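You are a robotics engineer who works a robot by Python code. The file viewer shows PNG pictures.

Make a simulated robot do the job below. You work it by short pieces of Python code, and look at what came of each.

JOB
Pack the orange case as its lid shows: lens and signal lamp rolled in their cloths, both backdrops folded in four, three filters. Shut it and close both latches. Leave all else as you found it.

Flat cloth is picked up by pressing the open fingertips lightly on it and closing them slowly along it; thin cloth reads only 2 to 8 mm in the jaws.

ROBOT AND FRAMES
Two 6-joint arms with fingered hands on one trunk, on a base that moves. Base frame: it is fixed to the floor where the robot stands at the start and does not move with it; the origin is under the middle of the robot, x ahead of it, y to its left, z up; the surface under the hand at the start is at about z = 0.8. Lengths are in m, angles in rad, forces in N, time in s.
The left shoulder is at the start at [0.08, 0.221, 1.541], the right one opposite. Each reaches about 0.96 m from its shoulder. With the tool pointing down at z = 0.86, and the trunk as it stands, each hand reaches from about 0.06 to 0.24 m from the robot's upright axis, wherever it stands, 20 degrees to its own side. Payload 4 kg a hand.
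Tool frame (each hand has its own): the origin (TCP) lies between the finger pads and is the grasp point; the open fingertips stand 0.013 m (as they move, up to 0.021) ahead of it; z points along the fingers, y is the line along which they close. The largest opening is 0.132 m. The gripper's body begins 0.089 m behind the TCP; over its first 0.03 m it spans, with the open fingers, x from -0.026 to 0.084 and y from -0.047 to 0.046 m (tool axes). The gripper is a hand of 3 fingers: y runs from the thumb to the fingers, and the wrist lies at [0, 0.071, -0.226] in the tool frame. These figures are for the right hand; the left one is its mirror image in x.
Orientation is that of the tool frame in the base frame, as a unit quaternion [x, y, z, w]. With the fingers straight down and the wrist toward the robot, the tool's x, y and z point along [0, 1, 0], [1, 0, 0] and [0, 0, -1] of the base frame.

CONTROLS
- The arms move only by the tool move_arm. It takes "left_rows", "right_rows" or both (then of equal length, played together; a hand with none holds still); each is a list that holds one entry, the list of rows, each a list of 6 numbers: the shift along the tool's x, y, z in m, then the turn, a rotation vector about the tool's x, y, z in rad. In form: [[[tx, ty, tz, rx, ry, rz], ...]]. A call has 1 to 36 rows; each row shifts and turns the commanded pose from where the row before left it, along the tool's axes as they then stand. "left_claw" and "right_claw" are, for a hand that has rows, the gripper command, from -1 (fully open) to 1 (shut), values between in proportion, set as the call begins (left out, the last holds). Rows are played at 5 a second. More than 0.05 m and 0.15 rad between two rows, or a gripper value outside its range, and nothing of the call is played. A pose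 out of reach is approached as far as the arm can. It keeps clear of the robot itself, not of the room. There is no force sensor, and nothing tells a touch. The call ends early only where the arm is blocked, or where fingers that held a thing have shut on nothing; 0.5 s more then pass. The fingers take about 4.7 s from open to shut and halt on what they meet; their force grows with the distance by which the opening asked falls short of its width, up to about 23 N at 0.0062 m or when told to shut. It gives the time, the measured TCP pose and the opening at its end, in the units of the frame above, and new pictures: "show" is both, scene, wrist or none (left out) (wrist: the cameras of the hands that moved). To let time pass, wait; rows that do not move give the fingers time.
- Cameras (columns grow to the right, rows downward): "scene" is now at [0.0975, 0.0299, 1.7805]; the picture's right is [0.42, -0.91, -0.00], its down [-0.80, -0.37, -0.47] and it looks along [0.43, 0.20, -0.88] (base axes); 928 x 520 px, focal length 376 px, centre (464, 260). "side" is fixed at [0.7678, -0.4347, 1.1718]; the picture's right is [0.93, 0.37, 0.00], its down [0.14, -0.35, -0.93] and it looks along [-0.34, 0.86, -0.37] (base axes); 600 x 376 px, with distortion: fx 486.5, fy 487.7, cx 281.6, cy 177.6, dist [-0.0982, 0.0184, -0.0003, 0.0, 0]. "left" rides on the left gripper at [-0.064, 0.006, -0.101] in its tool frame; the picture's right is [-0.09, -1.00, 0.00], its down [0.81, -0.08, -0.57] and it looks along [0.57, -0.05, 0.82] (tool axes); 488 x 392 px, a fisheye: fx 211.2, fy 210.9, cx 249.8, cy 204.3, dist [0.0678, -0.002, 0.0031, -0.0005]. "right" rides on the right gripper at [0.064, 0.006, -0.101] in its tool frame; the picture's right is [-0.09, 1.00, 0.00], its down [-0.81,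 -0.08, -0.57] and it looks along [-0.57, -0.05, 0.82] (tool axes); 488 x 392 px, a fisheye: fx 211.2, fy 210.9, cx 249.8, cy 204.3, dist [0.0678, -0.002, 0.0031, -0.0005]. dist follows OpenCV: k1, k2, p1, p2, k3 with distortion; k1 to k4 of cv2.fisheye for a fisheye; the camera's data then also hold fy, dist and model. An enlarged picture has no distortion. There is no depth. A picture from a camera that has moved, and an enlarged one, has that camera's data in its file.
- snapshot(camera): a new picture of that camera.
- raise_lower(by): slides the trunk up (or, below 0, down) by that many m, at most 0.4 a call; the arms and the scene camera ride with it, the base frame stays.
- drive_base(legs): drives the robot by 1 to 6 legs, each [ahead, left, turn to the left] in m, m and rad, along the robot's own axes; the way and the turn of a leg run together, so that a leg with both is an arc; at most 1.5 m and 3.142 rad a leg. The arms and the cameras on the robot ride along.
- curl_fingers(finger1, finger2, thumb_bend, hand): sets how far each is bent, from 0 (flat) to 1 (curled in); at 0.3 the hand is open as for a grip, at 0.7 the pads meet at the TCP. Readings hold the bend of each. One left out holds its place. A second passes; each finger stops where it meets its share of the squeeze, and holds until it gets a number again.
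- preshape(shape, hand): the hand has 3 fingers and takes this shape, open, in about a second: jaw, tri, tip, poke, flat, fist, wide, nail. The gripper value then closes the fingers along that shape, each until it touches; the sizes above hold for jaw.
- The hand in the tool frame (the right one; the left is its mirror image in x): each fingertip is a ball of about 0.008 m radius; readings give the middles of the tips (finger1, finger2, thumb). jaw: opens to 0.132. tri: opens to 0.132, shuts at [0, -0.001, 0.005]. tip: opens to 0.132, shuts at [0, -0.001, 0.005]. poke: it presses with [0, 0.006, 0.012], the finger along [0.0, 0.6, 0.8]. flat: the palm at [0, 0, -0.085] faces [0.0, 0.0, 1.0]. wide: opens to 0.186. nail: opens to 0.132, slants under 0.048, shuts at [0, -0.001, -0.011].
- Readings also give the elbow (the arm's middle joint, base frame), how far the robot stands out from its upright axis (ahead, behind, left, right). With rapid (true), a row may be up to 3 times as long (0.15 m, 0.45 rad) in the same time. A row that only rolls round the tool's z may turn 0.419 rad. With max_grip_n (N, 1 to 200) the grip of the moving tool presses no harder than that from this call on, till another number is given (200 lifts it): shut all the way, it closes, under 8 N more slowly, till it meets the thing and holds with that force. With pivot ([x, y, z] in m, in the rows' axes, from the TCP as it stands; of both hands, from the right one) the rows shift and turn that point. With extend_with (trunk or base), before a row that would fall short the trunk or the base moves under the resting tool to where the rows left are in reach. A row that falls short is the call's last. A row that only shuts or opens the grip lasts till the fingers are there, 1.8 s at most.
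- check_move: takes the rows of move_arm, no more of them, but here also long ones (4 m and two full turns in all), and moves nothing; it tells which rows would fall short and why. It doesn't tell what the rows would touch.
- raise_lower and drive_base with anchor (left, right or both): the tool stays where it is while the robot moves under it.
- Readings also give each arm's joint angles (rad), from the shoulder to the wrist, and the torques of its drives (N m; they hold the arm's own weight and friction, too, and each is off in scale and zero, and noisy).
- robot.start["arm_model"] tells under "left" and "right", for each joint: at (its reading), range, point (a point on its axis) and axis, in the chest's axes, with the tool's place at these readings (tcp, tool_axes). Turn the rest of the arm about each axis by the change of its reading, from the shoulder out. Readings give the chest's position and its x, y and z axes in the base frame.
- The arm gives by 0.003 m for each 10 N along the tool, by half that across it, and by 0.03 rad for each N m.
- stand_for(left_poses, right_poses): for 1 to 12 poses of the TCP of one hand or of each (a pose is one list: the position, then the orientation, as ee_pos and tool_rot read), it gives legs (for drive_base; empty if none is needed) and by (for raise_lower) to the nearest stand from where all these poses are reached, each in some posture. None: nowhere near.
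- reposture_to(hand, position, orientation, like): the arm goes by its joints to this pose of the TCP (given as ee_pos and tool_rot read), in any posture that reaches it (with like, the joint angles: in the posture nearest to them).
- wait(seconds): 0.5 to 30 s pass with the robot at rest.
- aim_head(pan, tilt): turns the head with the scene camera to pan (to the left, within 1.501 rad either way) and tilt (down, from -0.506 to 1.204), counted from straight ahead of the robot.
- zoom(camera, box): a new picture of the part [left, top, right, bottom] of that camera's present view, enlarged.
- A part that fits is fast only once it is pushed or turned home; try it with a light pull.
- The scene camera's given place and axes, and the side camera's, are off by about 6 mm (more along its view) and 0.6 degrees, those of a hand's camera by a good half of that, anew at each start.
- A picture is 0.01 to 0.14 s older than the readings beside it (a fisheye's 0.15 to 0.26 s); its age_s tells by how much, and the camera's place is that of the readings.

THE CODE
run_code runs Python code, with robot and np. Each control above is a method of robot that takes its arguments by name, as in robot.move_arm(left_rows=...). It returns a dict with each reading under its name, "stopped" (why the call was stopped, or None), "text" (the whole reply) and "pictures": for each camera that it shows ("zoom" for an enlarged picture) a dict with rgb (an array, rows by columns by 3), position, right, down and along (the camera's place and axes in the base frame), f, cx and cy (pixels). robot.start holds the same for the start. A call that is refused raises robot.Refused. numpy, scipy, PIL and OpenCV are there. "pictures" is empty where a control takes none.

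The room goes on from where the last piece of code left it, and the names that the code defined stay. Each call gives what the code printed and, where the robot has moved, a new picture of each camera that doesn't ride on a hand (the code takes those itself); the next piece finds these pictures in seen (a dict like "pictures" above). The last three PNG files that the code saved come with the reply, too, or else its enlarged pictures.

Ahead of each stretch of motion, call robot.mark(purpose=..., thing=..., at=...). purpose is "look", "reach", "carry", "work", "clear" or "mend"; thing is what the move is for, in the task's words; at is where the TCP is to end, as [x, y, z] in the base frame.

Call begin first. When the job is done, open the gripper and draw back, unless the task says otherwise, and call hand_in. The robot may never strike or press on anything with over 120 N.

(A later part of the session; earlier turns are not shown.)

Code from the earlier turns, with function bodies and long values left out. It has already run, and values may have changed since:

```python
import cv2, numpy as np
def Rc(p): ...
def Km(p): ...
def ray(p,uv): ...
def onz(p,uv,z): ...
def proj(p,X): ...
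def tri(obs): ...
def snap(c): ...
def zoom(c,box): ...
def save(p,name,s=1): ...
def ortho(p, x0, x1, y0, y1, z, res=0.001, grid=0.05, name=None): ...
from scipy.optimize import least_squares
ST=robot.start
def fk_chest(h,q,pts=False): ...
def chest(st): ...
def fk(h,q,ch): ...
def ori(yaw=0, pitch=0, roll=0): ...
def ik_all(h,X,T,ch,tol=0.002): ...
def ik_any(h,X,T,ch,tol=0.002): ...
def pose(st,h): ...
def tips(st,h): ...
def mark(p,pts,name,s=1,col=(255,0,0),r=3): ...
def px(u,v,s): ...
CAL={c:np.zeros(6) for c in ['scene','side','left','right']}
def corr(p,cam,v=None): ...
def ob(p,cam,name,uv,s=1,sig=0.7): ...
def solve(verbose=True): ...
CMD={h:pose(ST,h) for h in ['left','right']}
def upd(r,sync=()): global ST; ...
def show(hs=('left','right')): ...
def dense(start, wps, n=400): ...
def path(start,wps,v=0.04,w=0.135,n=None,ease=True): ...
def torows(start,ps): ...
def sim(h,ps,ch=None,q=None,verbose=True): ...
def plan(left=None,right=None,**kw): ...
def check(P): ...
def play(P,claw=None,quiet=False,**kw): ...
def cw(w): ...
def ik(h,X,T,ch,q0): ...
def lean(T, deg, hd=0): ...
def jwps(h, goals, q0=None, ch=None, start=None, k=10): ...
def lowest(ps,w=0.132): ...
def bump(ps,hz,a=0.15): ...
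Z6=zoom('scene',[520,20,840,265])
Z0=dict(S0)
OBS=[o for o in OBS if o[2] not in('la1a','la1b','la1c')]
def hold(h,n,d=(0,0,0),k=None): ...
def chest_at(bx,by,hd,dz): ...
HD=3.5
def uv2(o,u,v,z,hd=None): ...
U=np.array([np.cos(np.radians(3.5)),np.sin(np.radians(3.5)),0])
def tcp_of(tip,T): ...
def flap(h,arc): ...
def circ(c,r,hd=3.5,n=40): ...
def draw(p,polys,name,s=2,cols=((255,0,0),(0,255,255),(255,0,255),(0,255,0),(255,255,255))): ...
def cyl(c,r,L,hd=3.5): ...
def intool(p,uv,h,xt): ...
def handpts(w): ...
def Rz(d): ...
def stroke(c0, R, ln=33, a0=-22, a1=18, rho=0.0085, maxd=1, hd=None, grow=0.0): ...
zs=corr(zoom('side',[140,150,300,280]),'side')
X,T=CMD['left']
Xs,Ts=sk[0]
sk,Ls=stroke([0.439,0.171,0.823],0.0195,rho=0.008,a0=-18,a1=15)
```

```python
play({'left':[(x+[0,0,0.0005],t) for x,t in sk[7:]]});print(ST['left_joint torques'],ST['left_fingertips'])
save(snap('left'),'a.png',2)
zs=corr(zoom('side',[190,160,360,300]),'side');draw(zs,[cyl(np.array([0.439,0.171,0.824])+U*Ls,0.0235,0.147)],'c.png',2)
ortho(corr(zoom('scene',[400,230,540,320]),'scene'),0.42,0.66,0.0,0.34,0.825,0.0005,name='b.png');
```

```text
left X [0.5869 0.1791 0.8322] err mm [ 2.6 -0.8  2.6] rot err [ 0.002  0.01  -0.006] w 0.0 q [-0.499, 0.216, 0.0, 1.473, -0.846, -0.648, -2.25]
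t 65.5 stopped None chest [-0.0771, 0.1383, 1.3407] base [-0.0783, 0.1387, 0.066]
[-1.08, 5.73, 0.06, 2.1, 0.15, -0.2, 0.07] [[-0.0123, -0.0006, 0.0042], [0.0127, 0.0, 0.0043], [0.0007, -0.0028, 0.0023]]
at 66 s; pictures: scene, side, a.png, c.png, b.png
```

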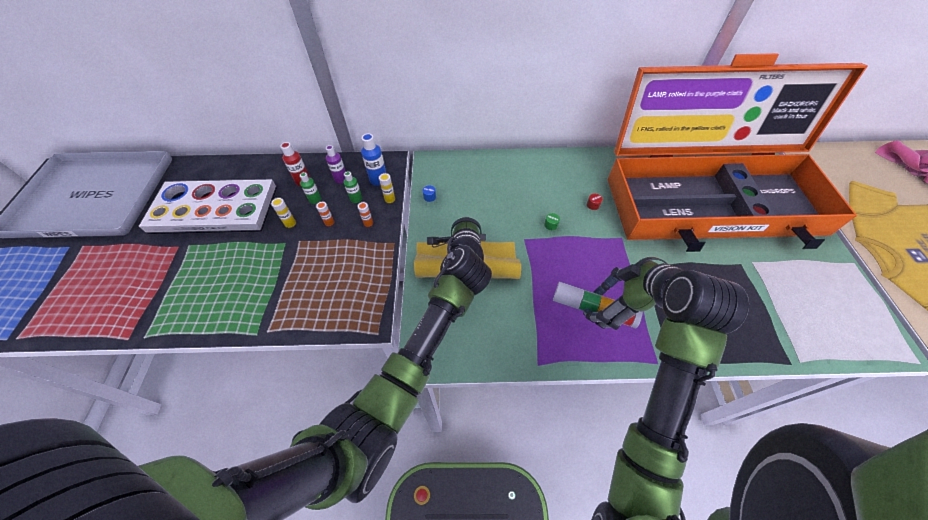

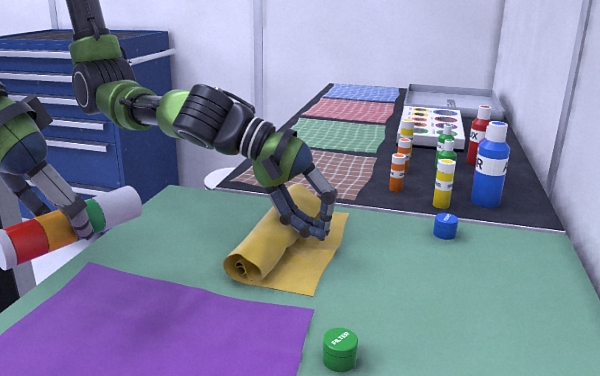

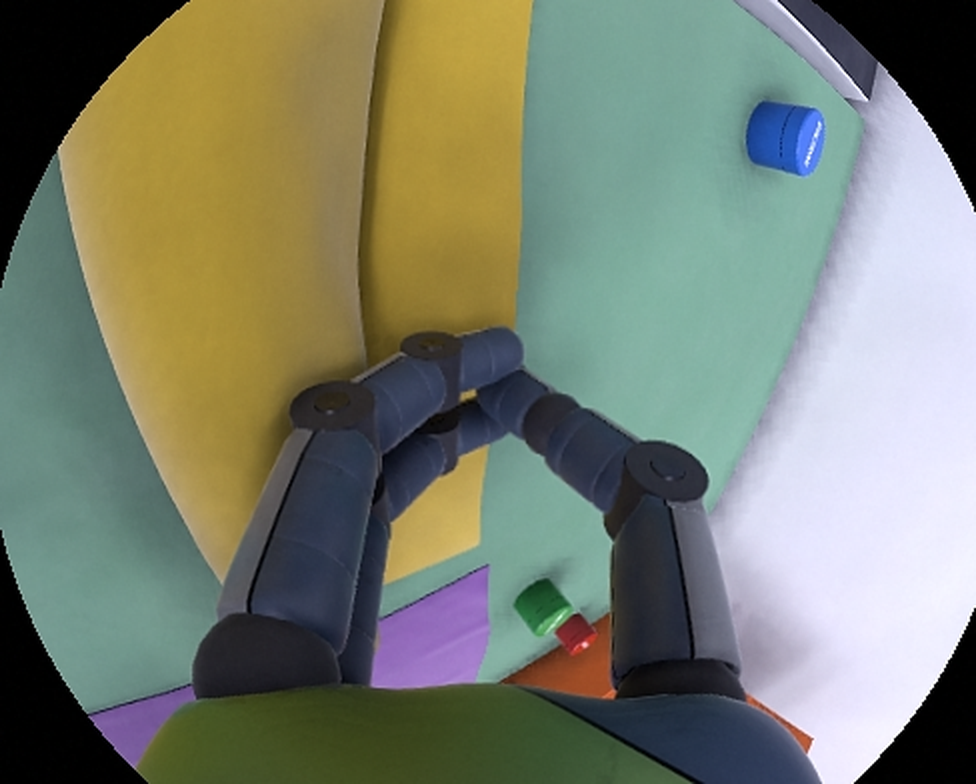

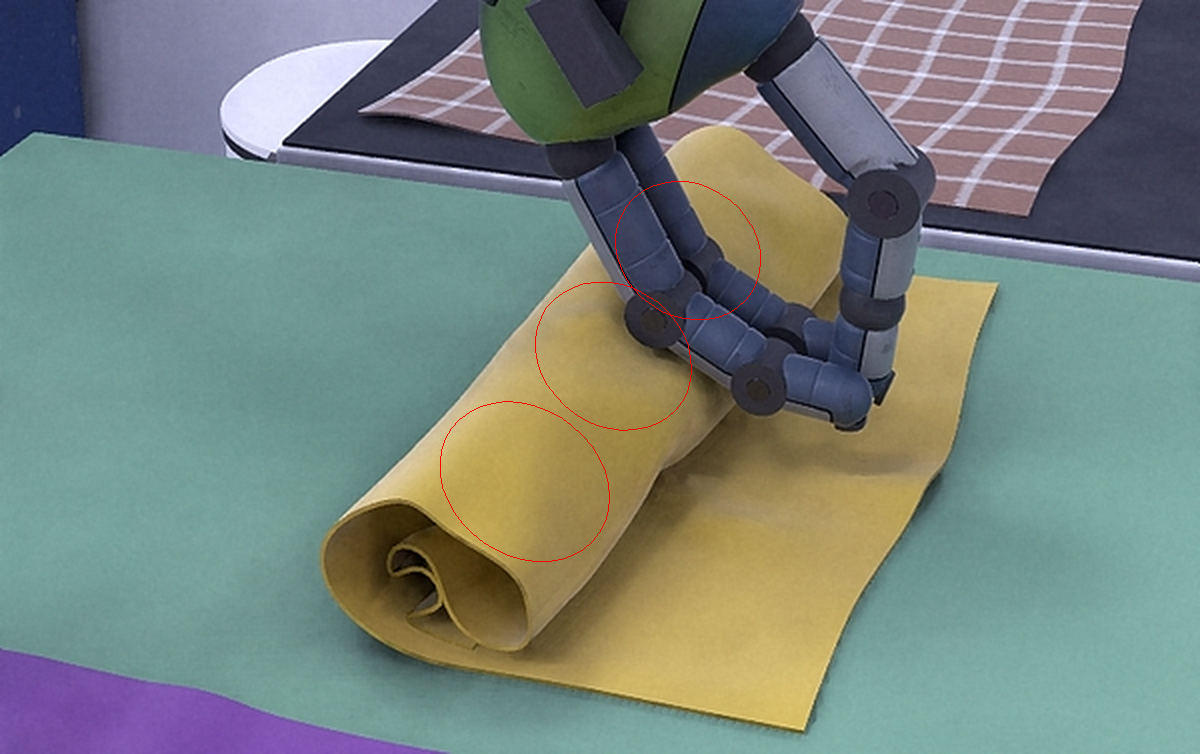

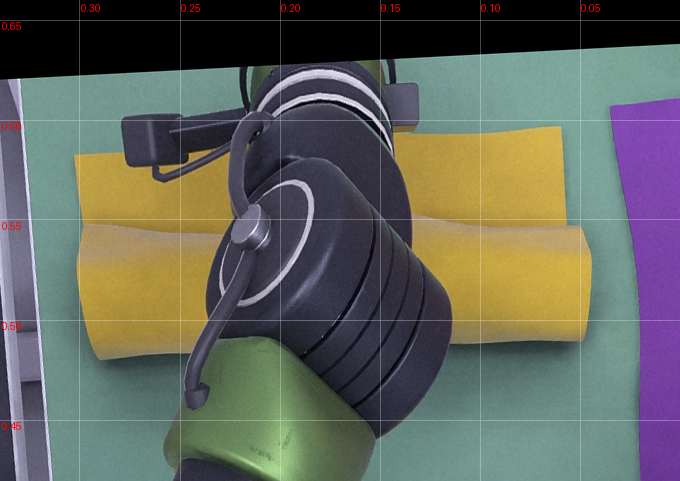

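```python
c1=np.array([0.518,0.1755,0.8245])
sk,Ls=stroke(c1,0.0205,rho=0.008,a0=-18,a1=15,grow=0.001)
X,T=CMD['left'];Xs,Ts=sk[0]
ps=path(CMD['left'],[(X+[-0.004,0,0.018],T),(X+[-0.035,-0.002,0.04],T),(Xs+[0.003,0,0.014],Ts),(Xs,Ts)],v=0.018)
play({'left':ps});print(ST['left_joint torques'],ST['left_fingertips'])
zs=corr(zoom('side',[190,160,360,300]),'side');draw(zs,[cyl(c1,0.0235,0.147)],'c.png',2)
ortho(corr(zoom('scene',[400,230,540,320]),'scene'),0.42,0.66,0.0,0.34,0.825,0.0005,name='b.png');
```

```text
left X [0.5096 0.1745 0.8575] err mm [ 0.6 -0.4  0.1] rot err [ 0.006 -0.002 -0.005] w 0.0 q [-0.595, 0.04, 0.0, 1.761, -0.857, -0.784, -2.269]
t 72.5 stopped None chest [-0.0777, 0.1384, 1.3407] base [-0.0783, 0.1387, 0.066]
[0.31, 7.18, -0.15, 5.38, -0.46, 0.37, 0.03] [[-0.012, 0.0036, 0.0039], [0.0119, 0.0012, 0.0045], [0.0005, -0.0041, 0.0021]]
at 73 s; pictures: scene, side, c.png, b.png
```

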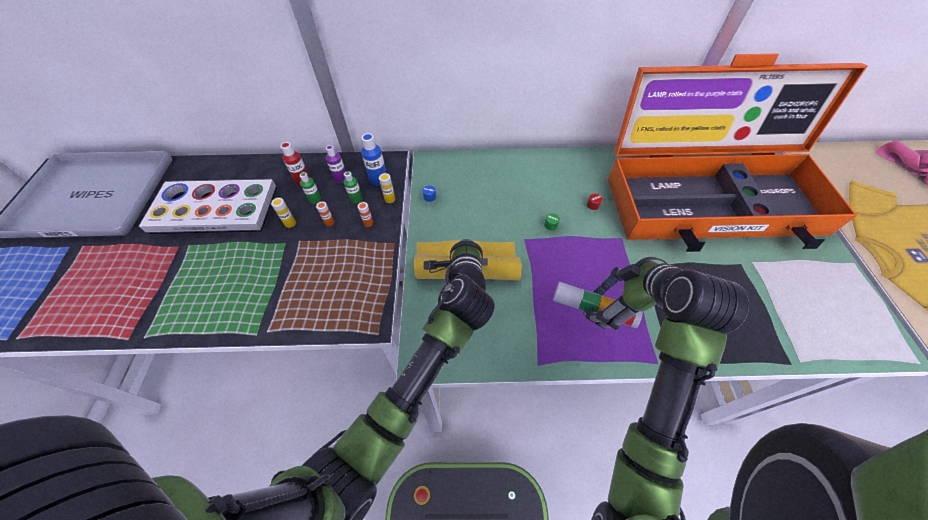

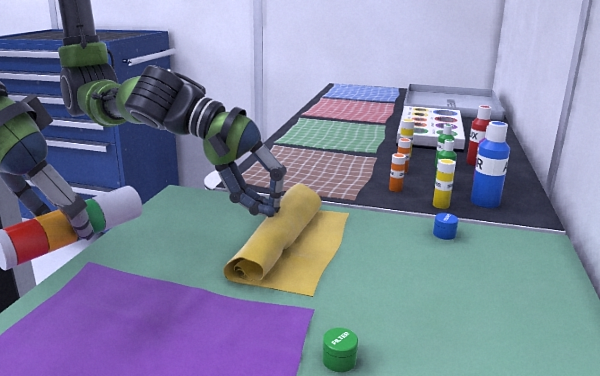

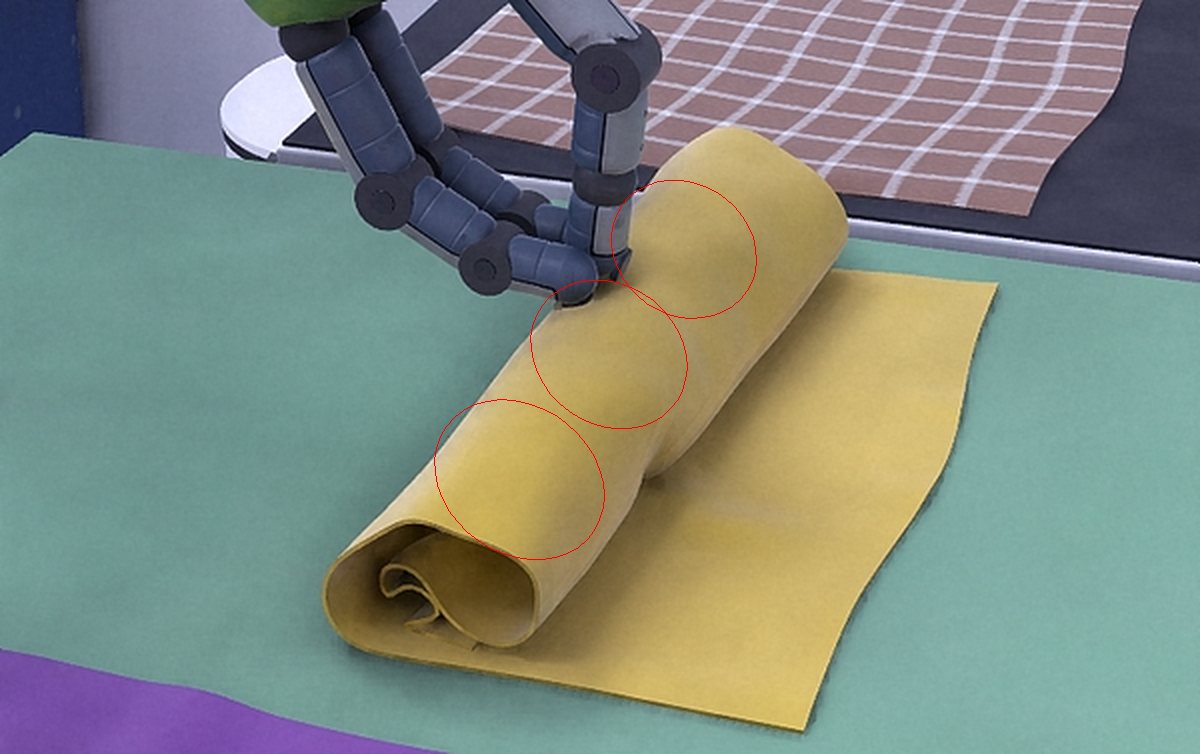

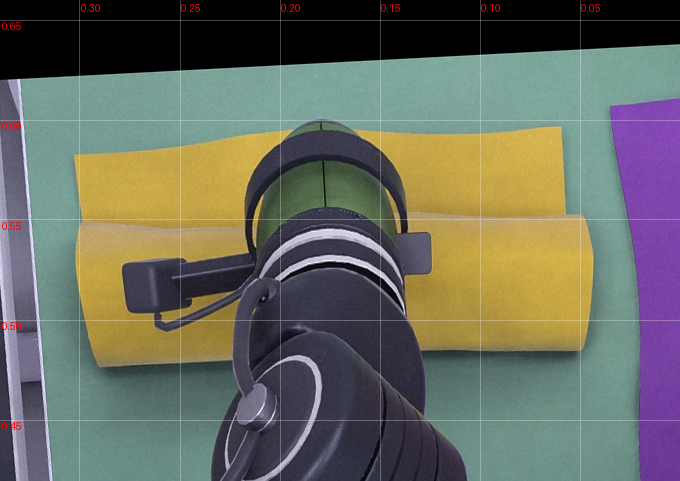

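```python
sk,Ls=stroke(c1,0.0195,rho=0.008,a0=-18,a1=15,grow=0.0025)
play({'left':sk});print(ST['left_joint torques'],ST['left_fingertips'])
zs=corr(zoom('side',[230,160,400,310]),'side');draw(zs,[cyl(c1+U*Ls,0.0235,0.147)],'c.png',2)
ortho(corr(zoom('scene',[400,210,540,300]),'scene'),0.50,0.70,0.0,0.34,0.825,0.0005,name='b.png');save(snap('left'),'a.png',2)
```

```text
left X [0.665  0.184  0.8353] err mm [ 1.7 -0.4  2.2] rot err [ 0.004  0.008 -0.005] w 0.0 q [-0.429, 0.422, 0.0, 1.185, -0.876, -0.539, -2.211]
t 76.3 stopped None chest [-0.0769, 0.1382, 1.3407] base [-0.0783, 0.1387, 0.066]
[-0.32, 10.06, 0.31, 3.4, -0.3, -0.02, 0.0] [[-0.0117, -0.001, 0.0049], [0.0112, -0.0004, 0.0039], [0.0004, -0.0036, 0.0019]]
at 77 s; pictures: scene, side, c.png, b.png, a.png
```

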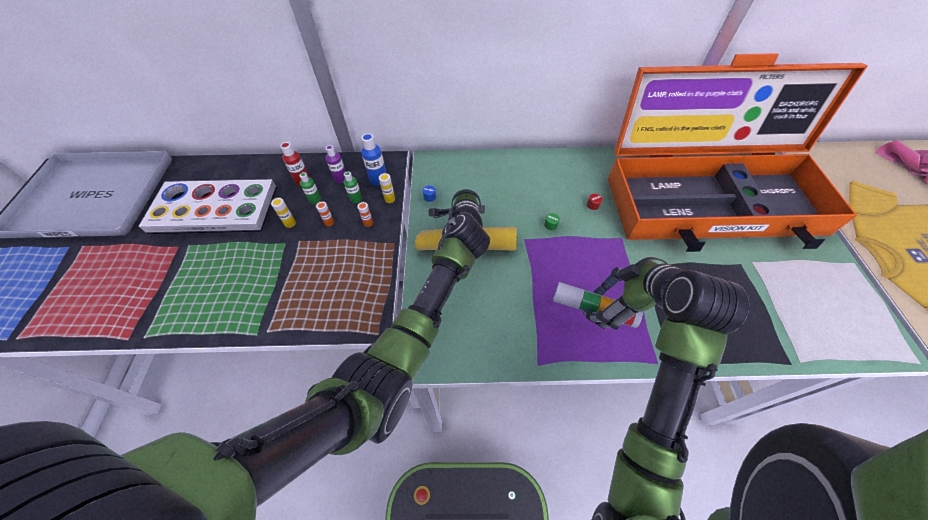

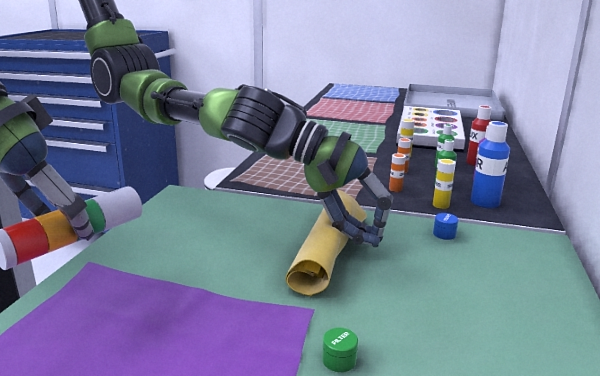

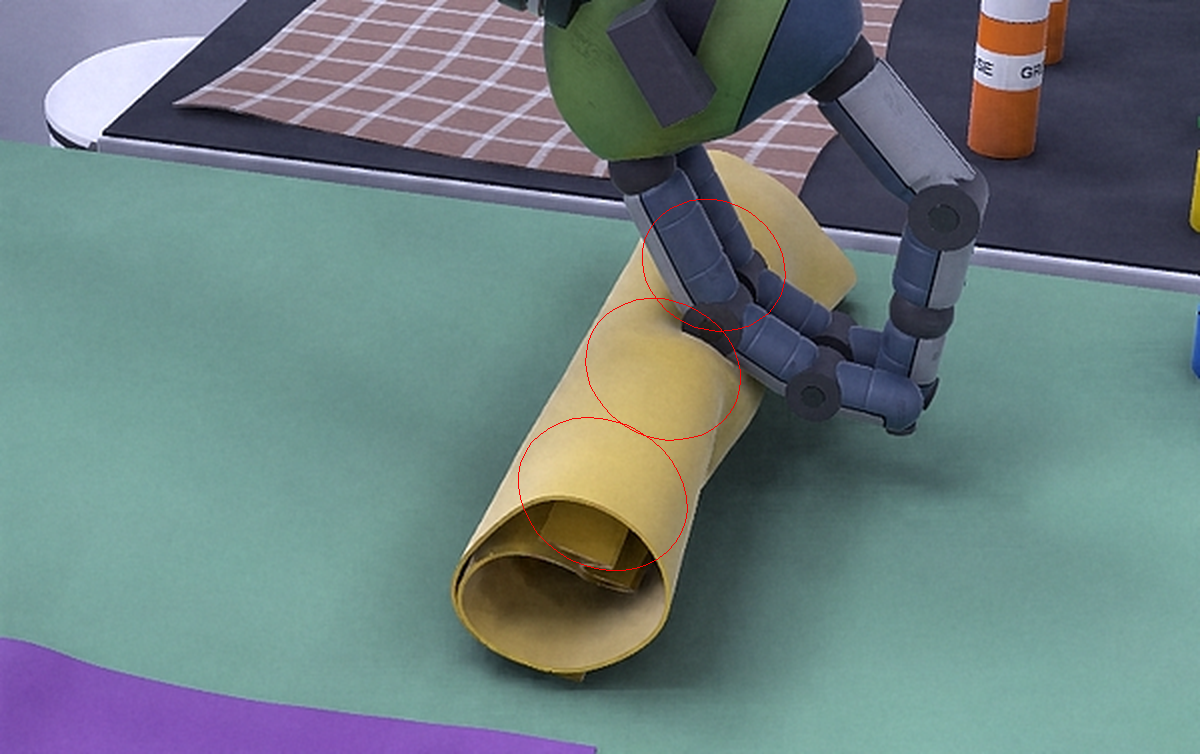

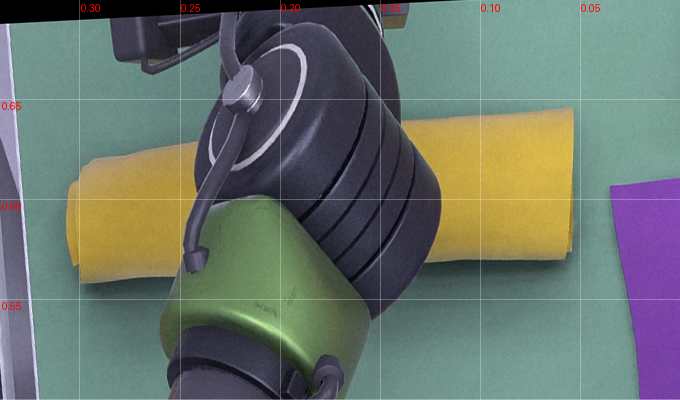

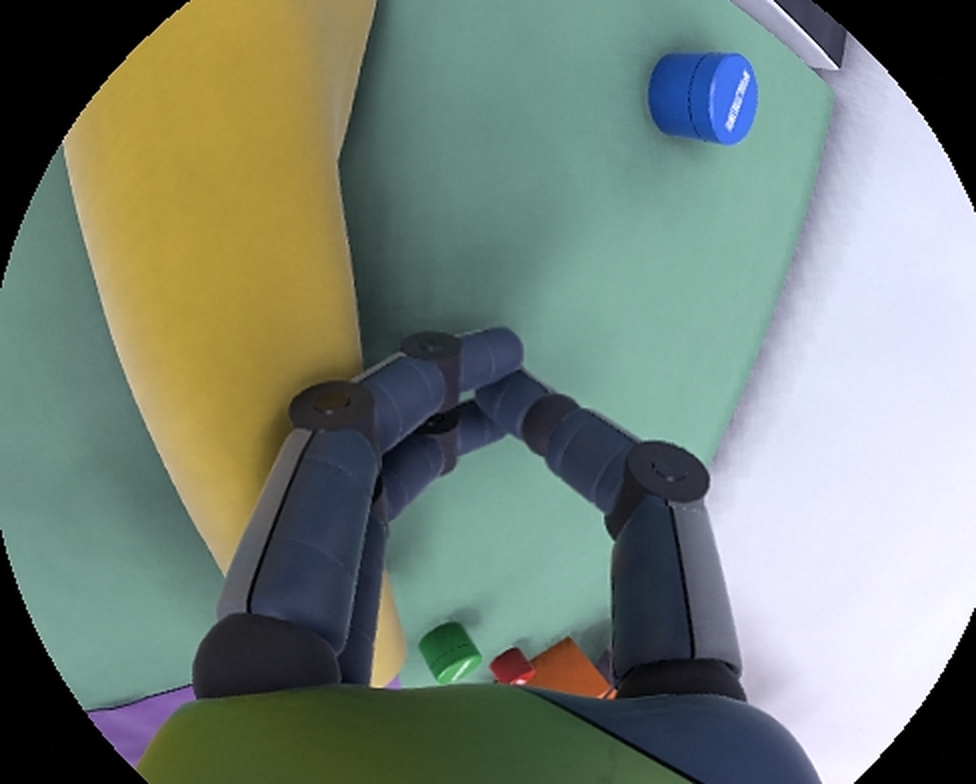

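```python
Z9=zoom('scene',[600,140,760,255]);save(Z9,'a.png',2)
Z10=zoom('scene',[700,140,865,255]);save(Z10,'b.png',2)
```

```text
at 80 s; pictures: a.png, b.png
```

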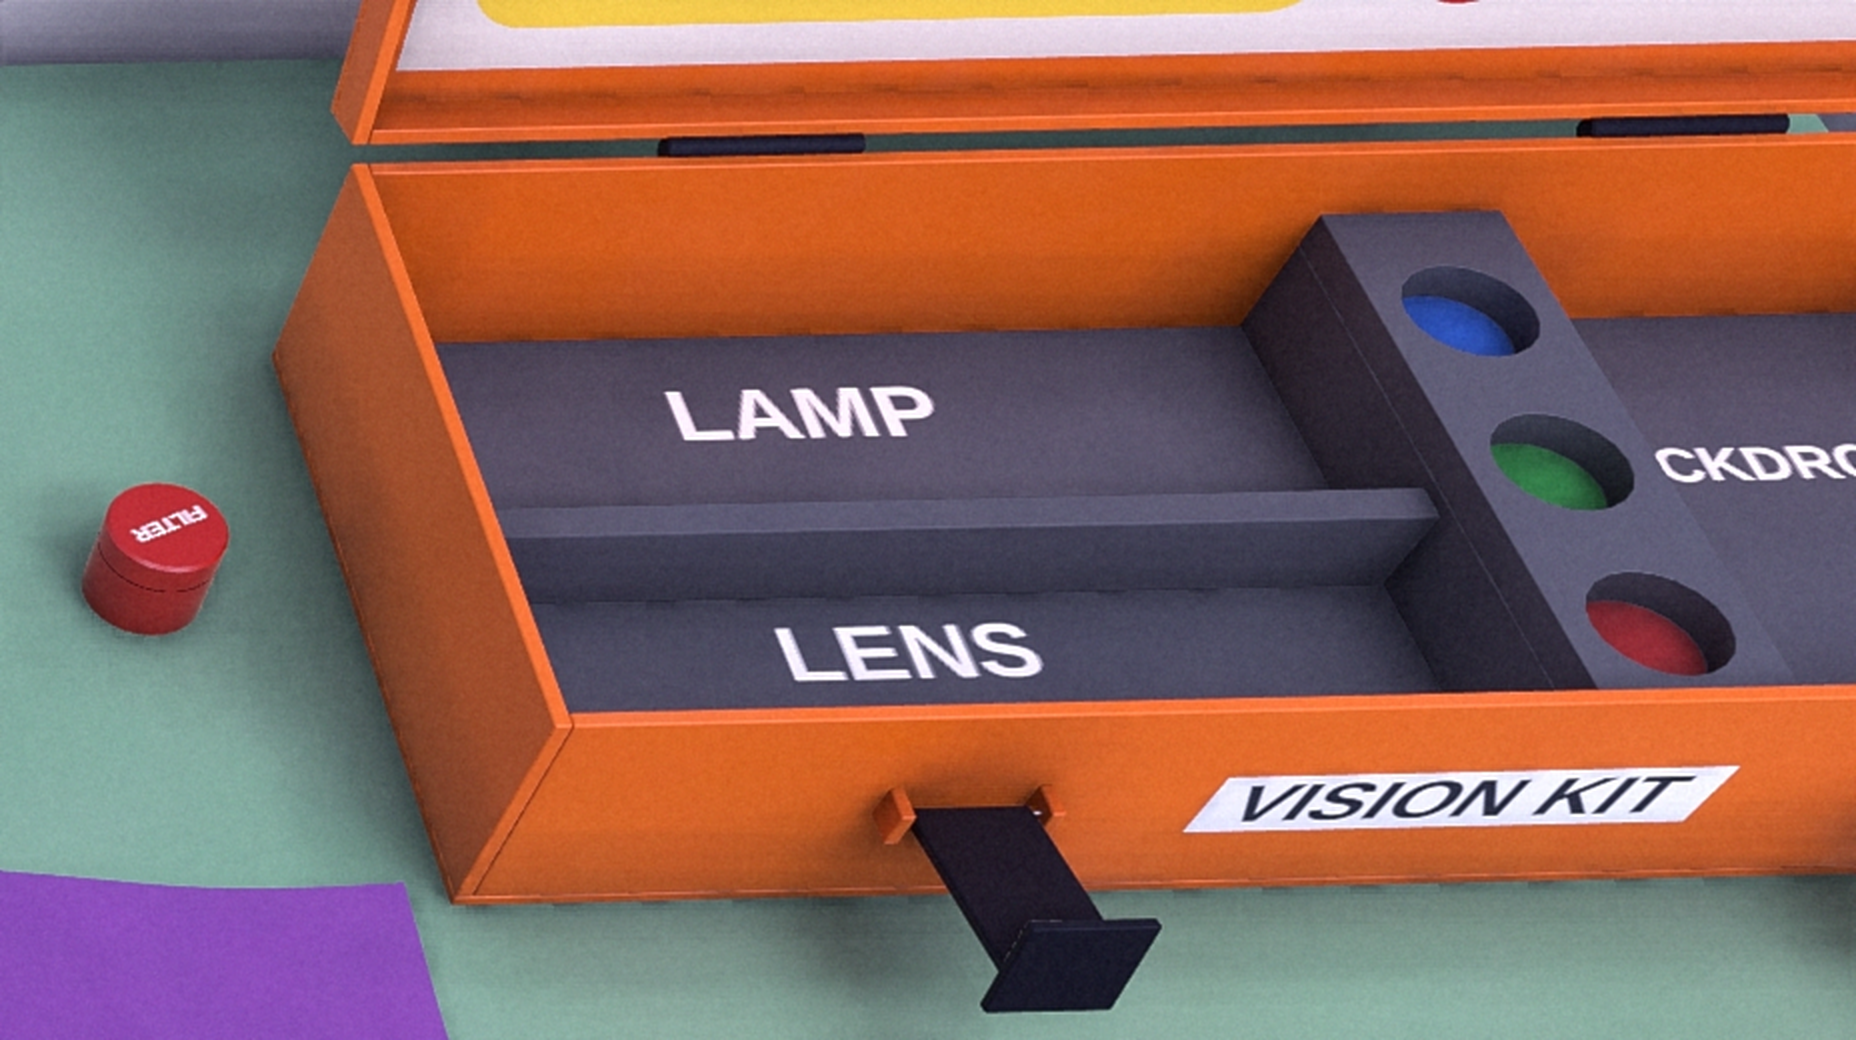

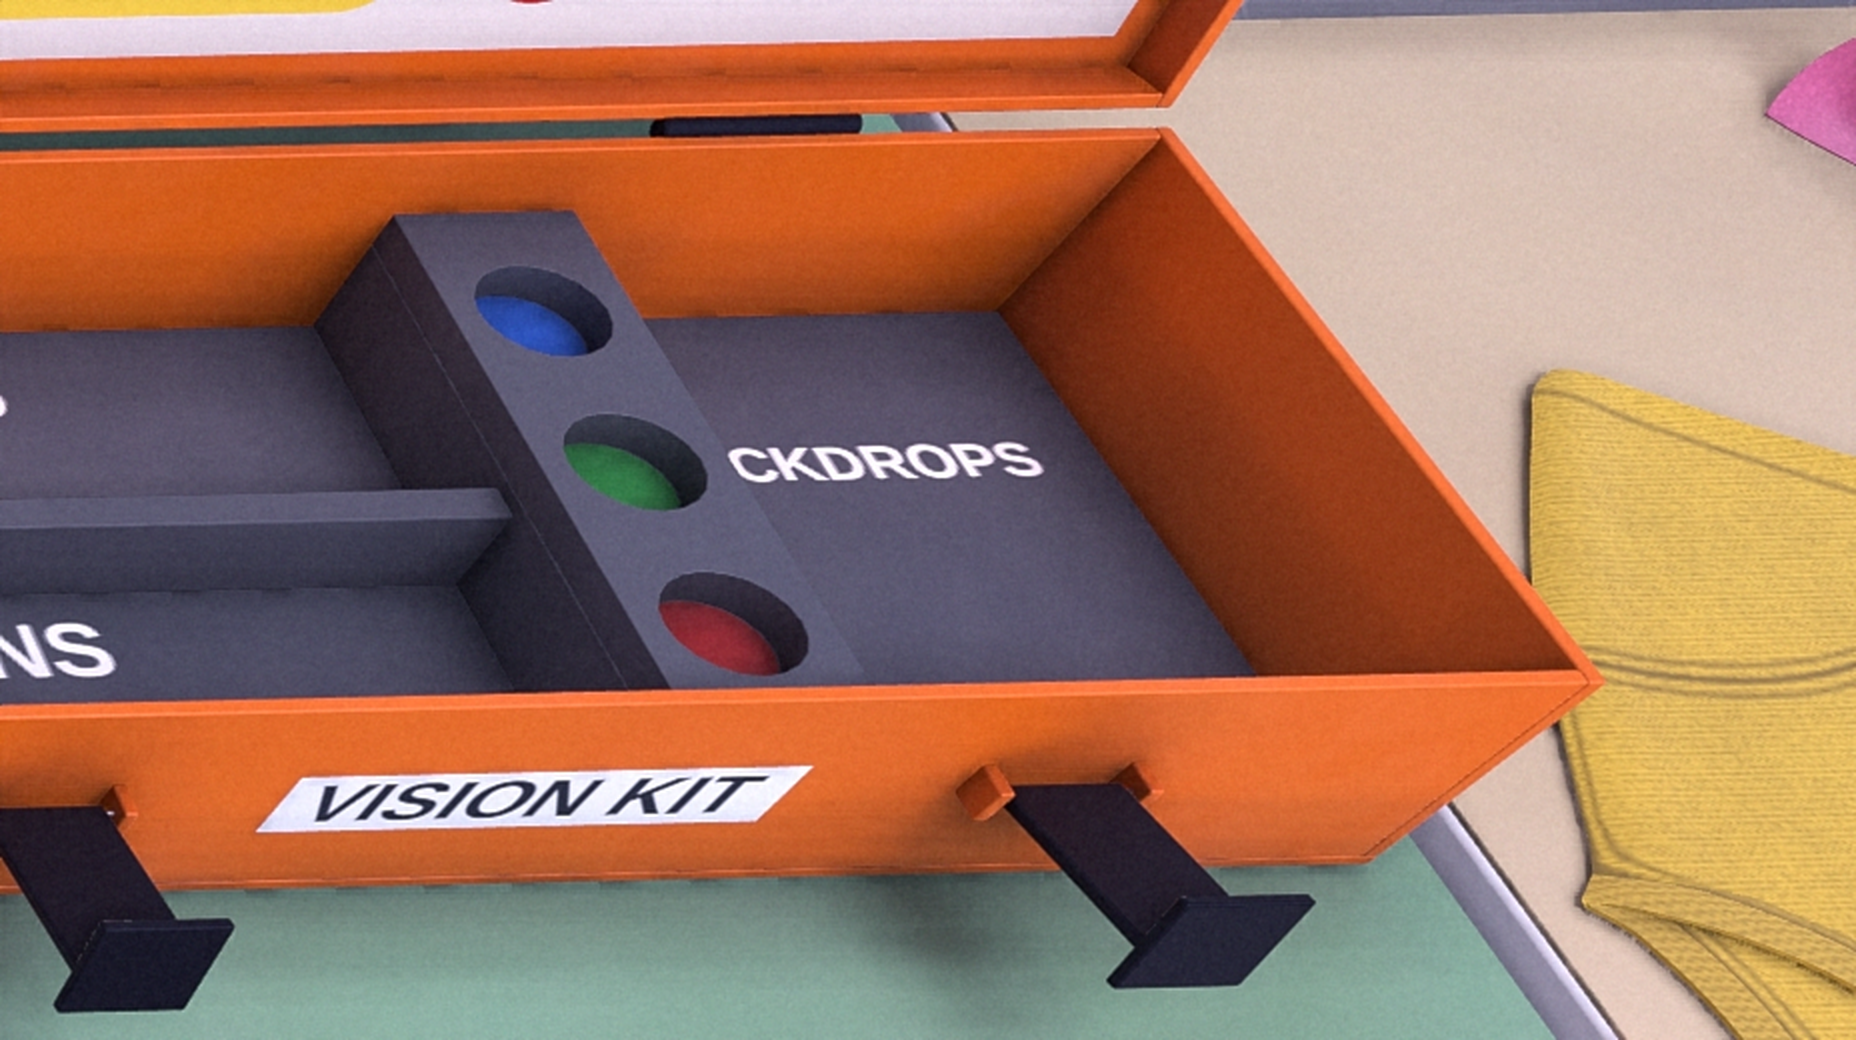

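```python
for n,uv in dict(cBL=(354,165),cBLb=(274,357),cFL=(556,728),cFLb=(454,904),pfr=(404,883),redt=(165,528),blkBL=(1322,215),blkBR=(1501,210),flBL=(1241,325),divRb=(1424,488),divRf=(1438,518),divRfl=(1385,585),hB=(1470,311),hG=(1562,462),hR=(1660,623),
    l1bl=(985,1011),l1br=(1112,1008),l1tr=(1161,925),l1tl=(1033,927),hg1l=(659,148),hg1r=(865,143)).items(): ob(Z9,'scene',n,uv,2,1.5)
for n,uv in dict(cBR=(1170,127),cFR=(1603,682),cFRb=(1370,862),flBR=(998,311),l2bl=(1113,988),l2br=(1240,984),l2tr=(1315,901),l2tl=(1187,903),hg2r=(861,124)).items(): ob(Z10,'scene',n,uv,2,1.5)
OBS=[o for o in OBS if o[2] not in('la2a','la2b','la2c','divR')]
for n,uv in dict(l1bl=(700,985),l1br=(766,982),l1tr=(781,938),l1tl=(716,941),l2bl=(1229,946),l2br=(1292,942),l2tr=(1323,899),l2tl=(1260,902),hg1l=(540,547),hg1r=(641,542),hg2r=(1099,513)).items(): ob(Z6,'scene',n,uv,2,1.0)
OBS=[o for o in OBS if not(o[2]=='cFRb' and o[0] is Z0)]
KEYS=['x0','y0','yaw','L','D','H','zf','w1','w2','zb','u1','u2','zd','hw','hu0','hdu','lw1','lw2','lu','lzb','lzt','lhw','hu','hz','hwa','hwb']
K0=dict(x0=0.6396,y0=-0.2325,yaw=4.9,L=0.53,D=0.218,H=0.88,zf=0.805,w1=0.31,w2=0.365,zb=0.855,u1=0.103,u2=0.115,zd=0.84,hw=0.337,hu0=0.045,hdu=0.064,lw1=0.116,lw2=0.416,lu=-0.07,lzb=0.83,lzt=0.87,lhw=0.02,hu=0.222,hz=0.882,hwa=0.085,hwb=0.145)
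def cs(u,w,z,k=None):
    k=k or CASE;a=np.radians(k['yaw']);return np.array([k['x0']+u*np.cos(a)+w*np.sin(a),k['y0']+u*np.sin(a)-w*np.cos(a),z])
def casepts(k):
    g=lambda *a:cs(*a,k=k);t=0.004;L,D,H=k['L'],k['D'],k['H'];z0=0.8005
    d=dict(cFL=g(0,0,H),cBL=g(D,0,H),cFR=g(0,L,H),cBR=g(D,L,H),cFLb=g(0,0,z0),cBLb=g(D,0,z0),cFRb=g(0,L,z0),blkBL=g(D-t,k['w1'],k['zb']),blkBR=g(D-t,k['w2'],k['zb']),flBL=g(D-t,k['w1'],k['zf']),flBR=g(D-t,L-t,k['zf']),
      divRb=g(k['u2'],k['w1'],k['zd']),divRf=g(k['u1'],k['w1'],k['zd']),divRfl=g(k['u1'],k['w1'],k['zf']),hR=g(k['hu0'],k['hw'],k['zb']),hG=g(k['hu0']+k['hdu'],k['hw'],k['zb']),hB=g(k['hu0']+2*k['hdu'],k['hw'],k['zb']),
      hg1l=g(k['hu'],k['hwa'],k['hz']),hg1r=g(k['hu'],k['hwb'],k['hz']),hg2r=g(k['hu'],L-k['hwa'],k['hz']))
    for i in '12':
        for a,z in (('b',k['lzb']),('t',k['lzt'])):
            for b,s in (('l',-1),('r',1)): d['l'+i+a+b]=g(k['lu'],k['lw'+i]+s*k['lhw'],z)
    return d
def fitcase():
    names=casepts(K0);O=[(corr(o[0],o[1]),)+o[1:] for o in OBS if o[2] in names]
    def f(v):
        d=casepts(dict(zip(KEYS,v)));return np.concatenate([(proj(p,d[n])[0]-uv)/s for p,c,n,uv,s in O])
    s=least_squares(f,[K0[k] for k in KEYS],x_scale=[1 if k=='yaw' else 0.01 for k in KEYS],loss='soft_l1');print('cost',s.cost,len(O))
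    return dict(zip(KEYS,s.x))
PTS=solve(False);print(CAL);CASE=fitcase();print({k:round(v,4) for k,v in CASE.items()})
print({n:PTS[n] for n in ['redt','gt','bt','lidTL','tabL','tabR','pfr','pnr','pnl','pfl']})
```

```text
{'scene': array([-0.0013,  0.0011,  0.0078, -0.0008, -0.0038,  0.006 ]), 'side': array([-0.0029,  0.    ,  0.0001, -0.0035,  0.0058, -0.0008]), 'left': array([ 0.0024,  0.0006, -0.0068,  0.0028, -0.001 ,  0.0012]), 'right': array([ 0.0029, -0.0018, -0.0063, -0.0014, -0.0056, -0.0024])}
cost 65.75201489142147 70
{'x0': np.float64(0.6381), 'y0': np.float64(-0.2341), 'yaw': np.float64(4.751), 'L': np.float64(0.5285), 'D': np.float64(0.2188), 'H': np.float64(0.8789), 'zf': np.float64(0.8096), 'w1': np.float64(0.3055), 'w2': np.float64(0.3604), 'zb': np.float64(0.855), 'u1': np.float64(0.105), 'u2': np.float64(0.117), 'zd': np.float64(0.8373), 'hw': np.float64(0.332), 'hu0': np.float64(0.0475), 'hdu': np.float64(0.0623), 'lw1': np.float64(0.1209), 'lw2': np.float64(0.3992), 'lu': np.float64(-0.0692), 'lzb': np.float64(0.8453), 'lzt': np.float64(0.876), 'lhw': np.float64(0.0166), 'hu': np.float64(0.2225), 'hz': np.float64(0.8804), 'hwa': np.float64(0.093), 'hwb': np.float64(0.1549)}
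{'redt': array([ 0.7532, -0.1601,  0.8277]), 'gt': array([ 0.6767, -0.0402,  0.8284]), 'bt': array([0.7605, 0.2909, 0.8291]), 'lidTL': array([ 0.9239, -0.2098,  1.0946]), 'tabL': array([ 0.9428, -0.4234,  1.1195]), 'tabR': array([ 0.9533, -0.5226,  1.1193]), 'pfr': array([ 0.6432, -0.2199,  0.8015]), 'pnr': array([ 0.312 , -0.2385,  0.8016]), 'pnl': array([0.294 , 0.0121, 0.8016]), 'pfl': array([0.6252, 0.0317, 0.8017])}
at 80 s; pictures: none, as the robot has not moved
```

```python
X,T=CMD['left']
RC=np.array([0.596,0.181,0.8255]);Tr=lean(ori(184),11,4)
G=RC-0.005*Tr[:,2]+[0,0,0.001]
P=plan(left=[(X+[-0.003,0,0.02],T),(X+[-0.03,-0.001,0.055],lean(T,-8,HD)),(G+[0.0,0,0.066],Tr)],v=0.015)
robot.mark(purpose='reach',thing='lens rolled in the yellow cloth',at=list(G))
n=len(P['left']);print(n)
play({'left':P['left'][:3]},quiet=True)
play({'left':P['left'][3:]+[P['left'][-1]]*7},claw=cw(0.082))
L5=corr(snap('left'),'left');draw(L5,[cyl(RC,0.025,0.147,4)],'a.png')
zs=corr(zoom('side',[230,160,400,310]),'side');draw(zs,[cyl(RC,0.025,0.147,4)],'c.png',2)
```

```text
9
left X [0.5965 0.1804 0.8968] err mm [ 1.5 -0.5 -0.6] rot err [ 0.007  0.001 -0.005] w 0.0824 q [-0.433, 0.454, 0.0, 1.48, -0.375, -1.121, -2.693]
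t 84.4 stopped None chest [-0.0766, 0.1383, 1.3407] base [-0.0783, 0.1387, 0.066]
at 84 s; pictures: scene, side, a.png, c.png
```

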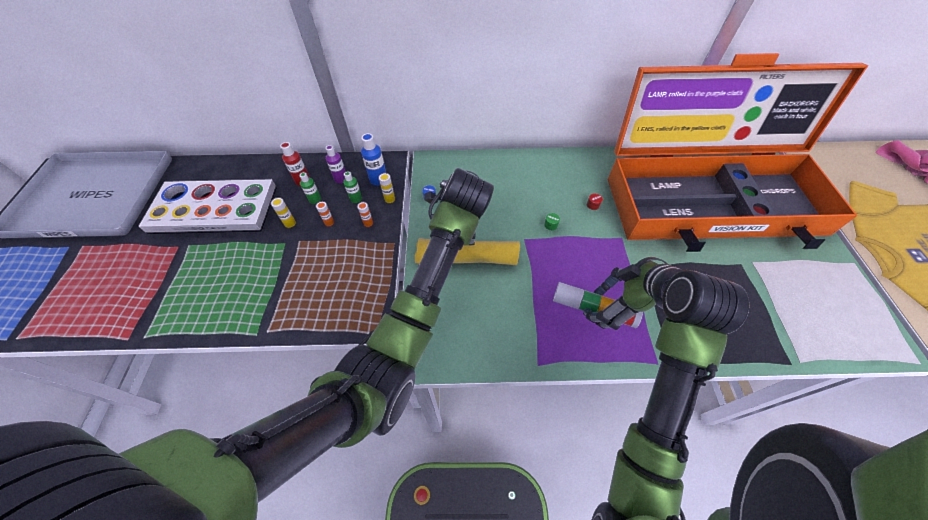

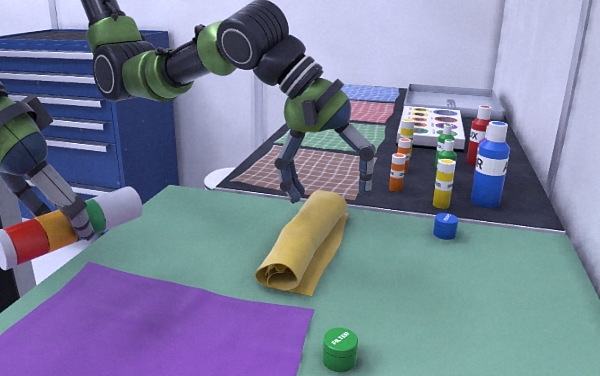

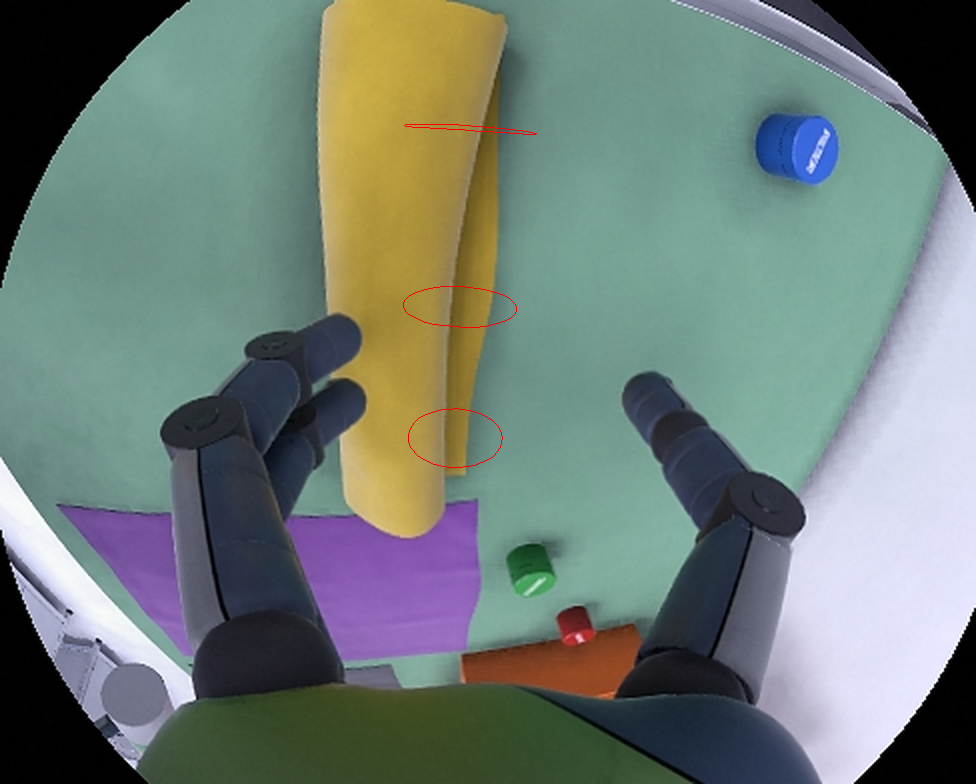

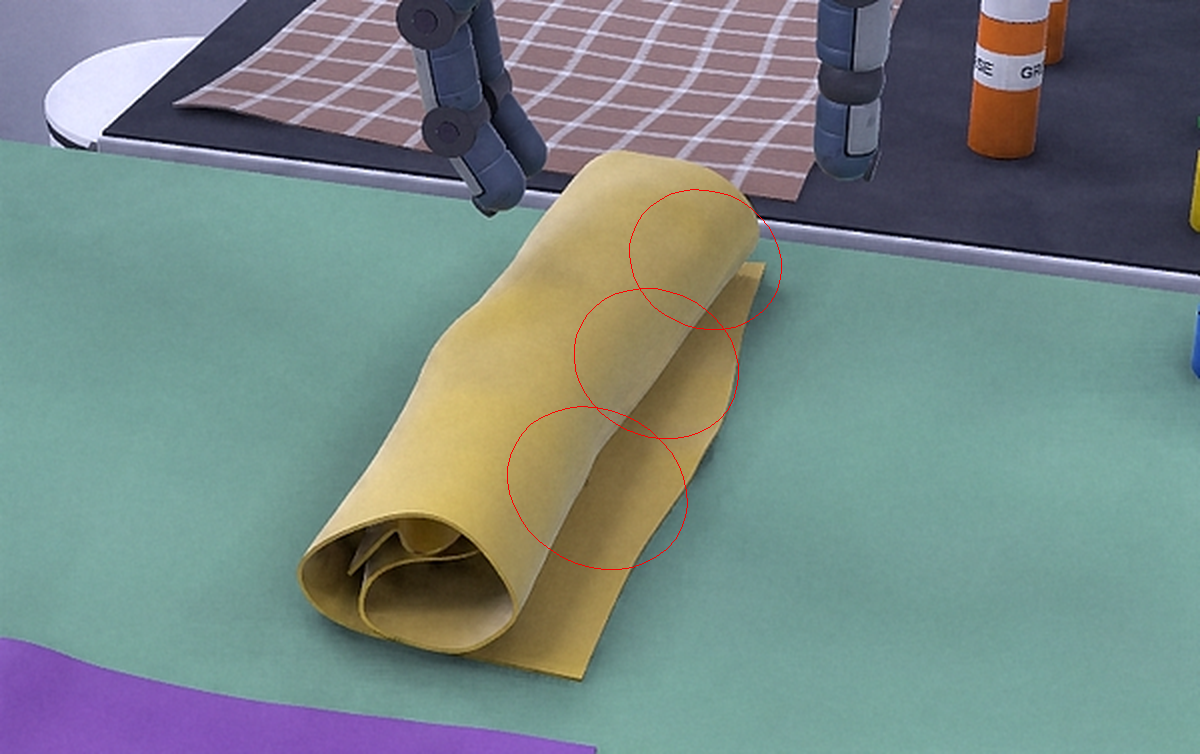

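```python
draw(L5,[cyl([0.566,0.179,0.8255],0.025,0.147,4)],'a.png')
ortho(L5,0.48,0.68,0.0,0.34,0.8255,0.0005,name='b.png')
c2=np.array([0.566,0.179,0.8255])
sk,Ls=stroke(c2,0.0205,ln=60,rho=0.008,a0=-22,a1=5,grow=0.0)
print(np.array([p[0] for p in sk])[::3],Ls)
Xs,Ts=sk[0]
ps=path(CMD['left'],[(Xs+[0.012,0,0.04],lean(Ts,-15,HD)),(Xs+[0.0,0,0.02],Ts)],v=0.01,w=0.075)
ps2=path(ps[-1],[sk[0]],v=0.008)
print(len(ps),len(ps2));check({'left':ps+ps2+sk[1:]})
```

```text
[[0.5525 0.1782 0.857 ]
 [0.5799 0.1799 0.8607]
 [0.6075 0.1815 0.864 ]
 [0.6353 0.1832 0.8639]
 [0.6632 0.1849 0.8627]
 [0.6911 0.1866 0.8615]] 0.06992958020686807
13 4
left 32 rows; max err 0.0000 at 5 
 qmin [-0.6   0.03  0.    0.98 -2.24 -1.09 -2.67] qmax [-0.43  0.43  0.    1.68 -0.39 -0.56 -0.9 ] 
 qend [-0.44  0.41  0.    0.98 -2.24 -0.56 -0.9 ] lowest elbow [0.03 0.34 0.97]
every row is in reach
left fingertips at the last pose, as now bent (base frame): [[0.672, 0.197, 0.816], [0.674, 0.173, 0.815], [0.721, 0.188, 0.902]]
at 84 s; pictures: scene, side, a.png, b.png
```

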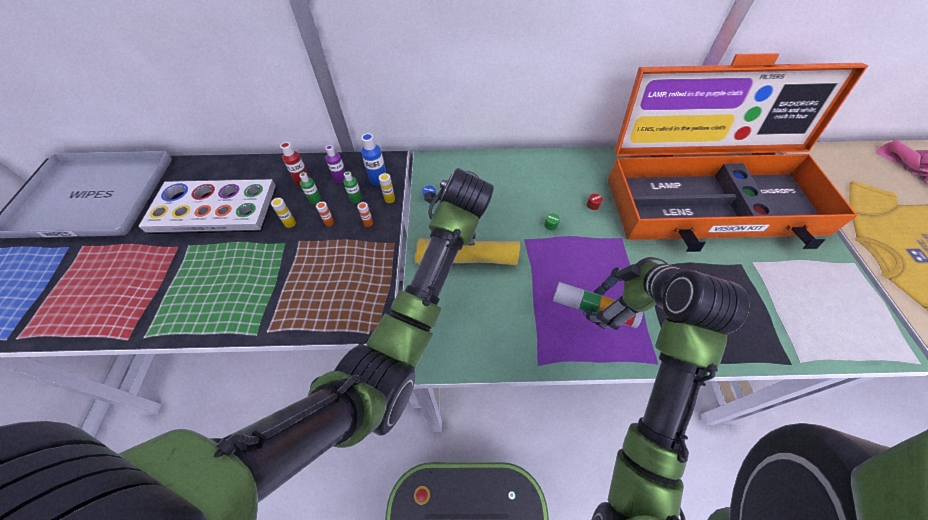

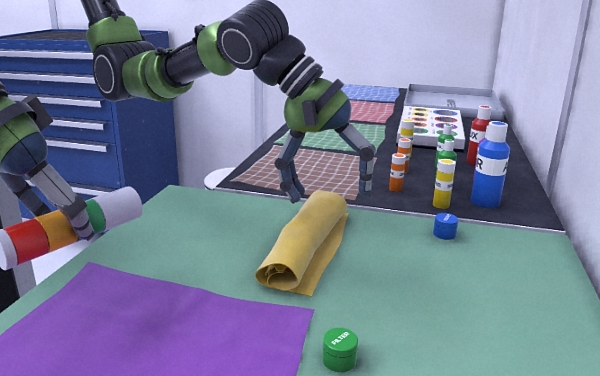

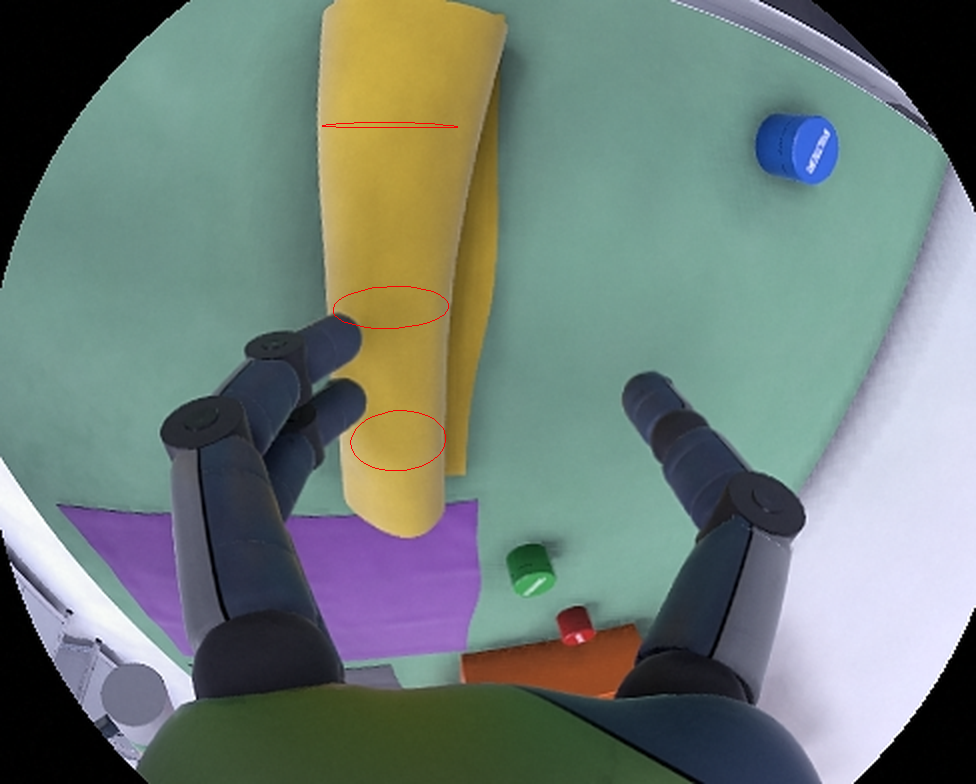

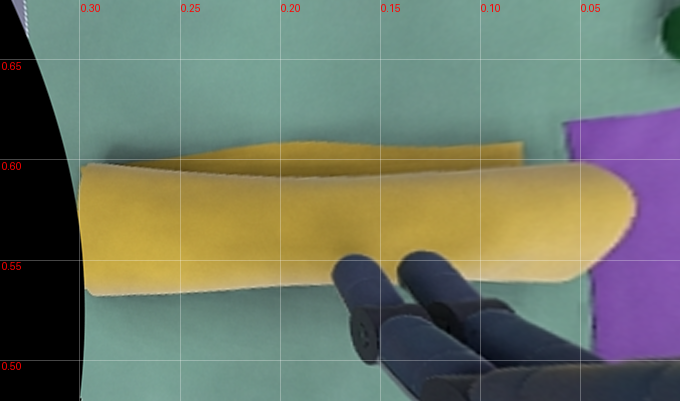

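```python
c2=np.array([0.565,0.179,0.8255])
sk,Ls=stroke(c2,0.0205,ln=60,rho=0.008,a0=-22,a1=5,grow=0.0)
Xs,Ts=sk[0]
ps=path(CMD['left'],[(Xs+[0.015,0,0.046],lean(Ts,-20,HD)),(Xs+[0.0,0,0.022],Ts)],v=0.01,w=0.075)
ps+=path(ps[-1],[sk[0]],v=0.008)
print([round(float((x+handpts(max(0,0.082-0.0056*i))[:6]@t.T)[:,2].min()-0.008),3) for i,(x,t) in enumerate(ps)])
play({'left':ps},claw=1);print(ST['left_joint torques'],ST['left_fingertips'])
save(zoom('side',[230,160,400,310]),'c.png',2)
```

```text
[0.875, 0.874, 0.873, 0.872, 0.872, 0.871, 0.871, 0.872, 0.87, 0.866, 0.862, 0.857, 0.855, 0.853, 0.847, 0.841, 0.837]
left X [0.5527 0.1782 0.8567] err mm [ 1.2  0.  -0.3] rot err [ 0.005  0.004 -0.001] w 0.0 q [-0.6, 0.033, 0.0, 1.48, -1.946, -0.637, -1.236]
t 88.2 stopped None chest [-0.0774, 0.1384, 1.3407] base [-0.0783, 0.1387, 0.066]
[-1.08, 8.32, 0.0, 5.21, -1.01, -0.4, 0.01] [[-0.0123, 0.0028, 0.0046], [0.0121, 0.0009, 0.0043], [0.0007, -0.0026, 0.0031]]
at 88 s; pictures: scene, side, c.png
```

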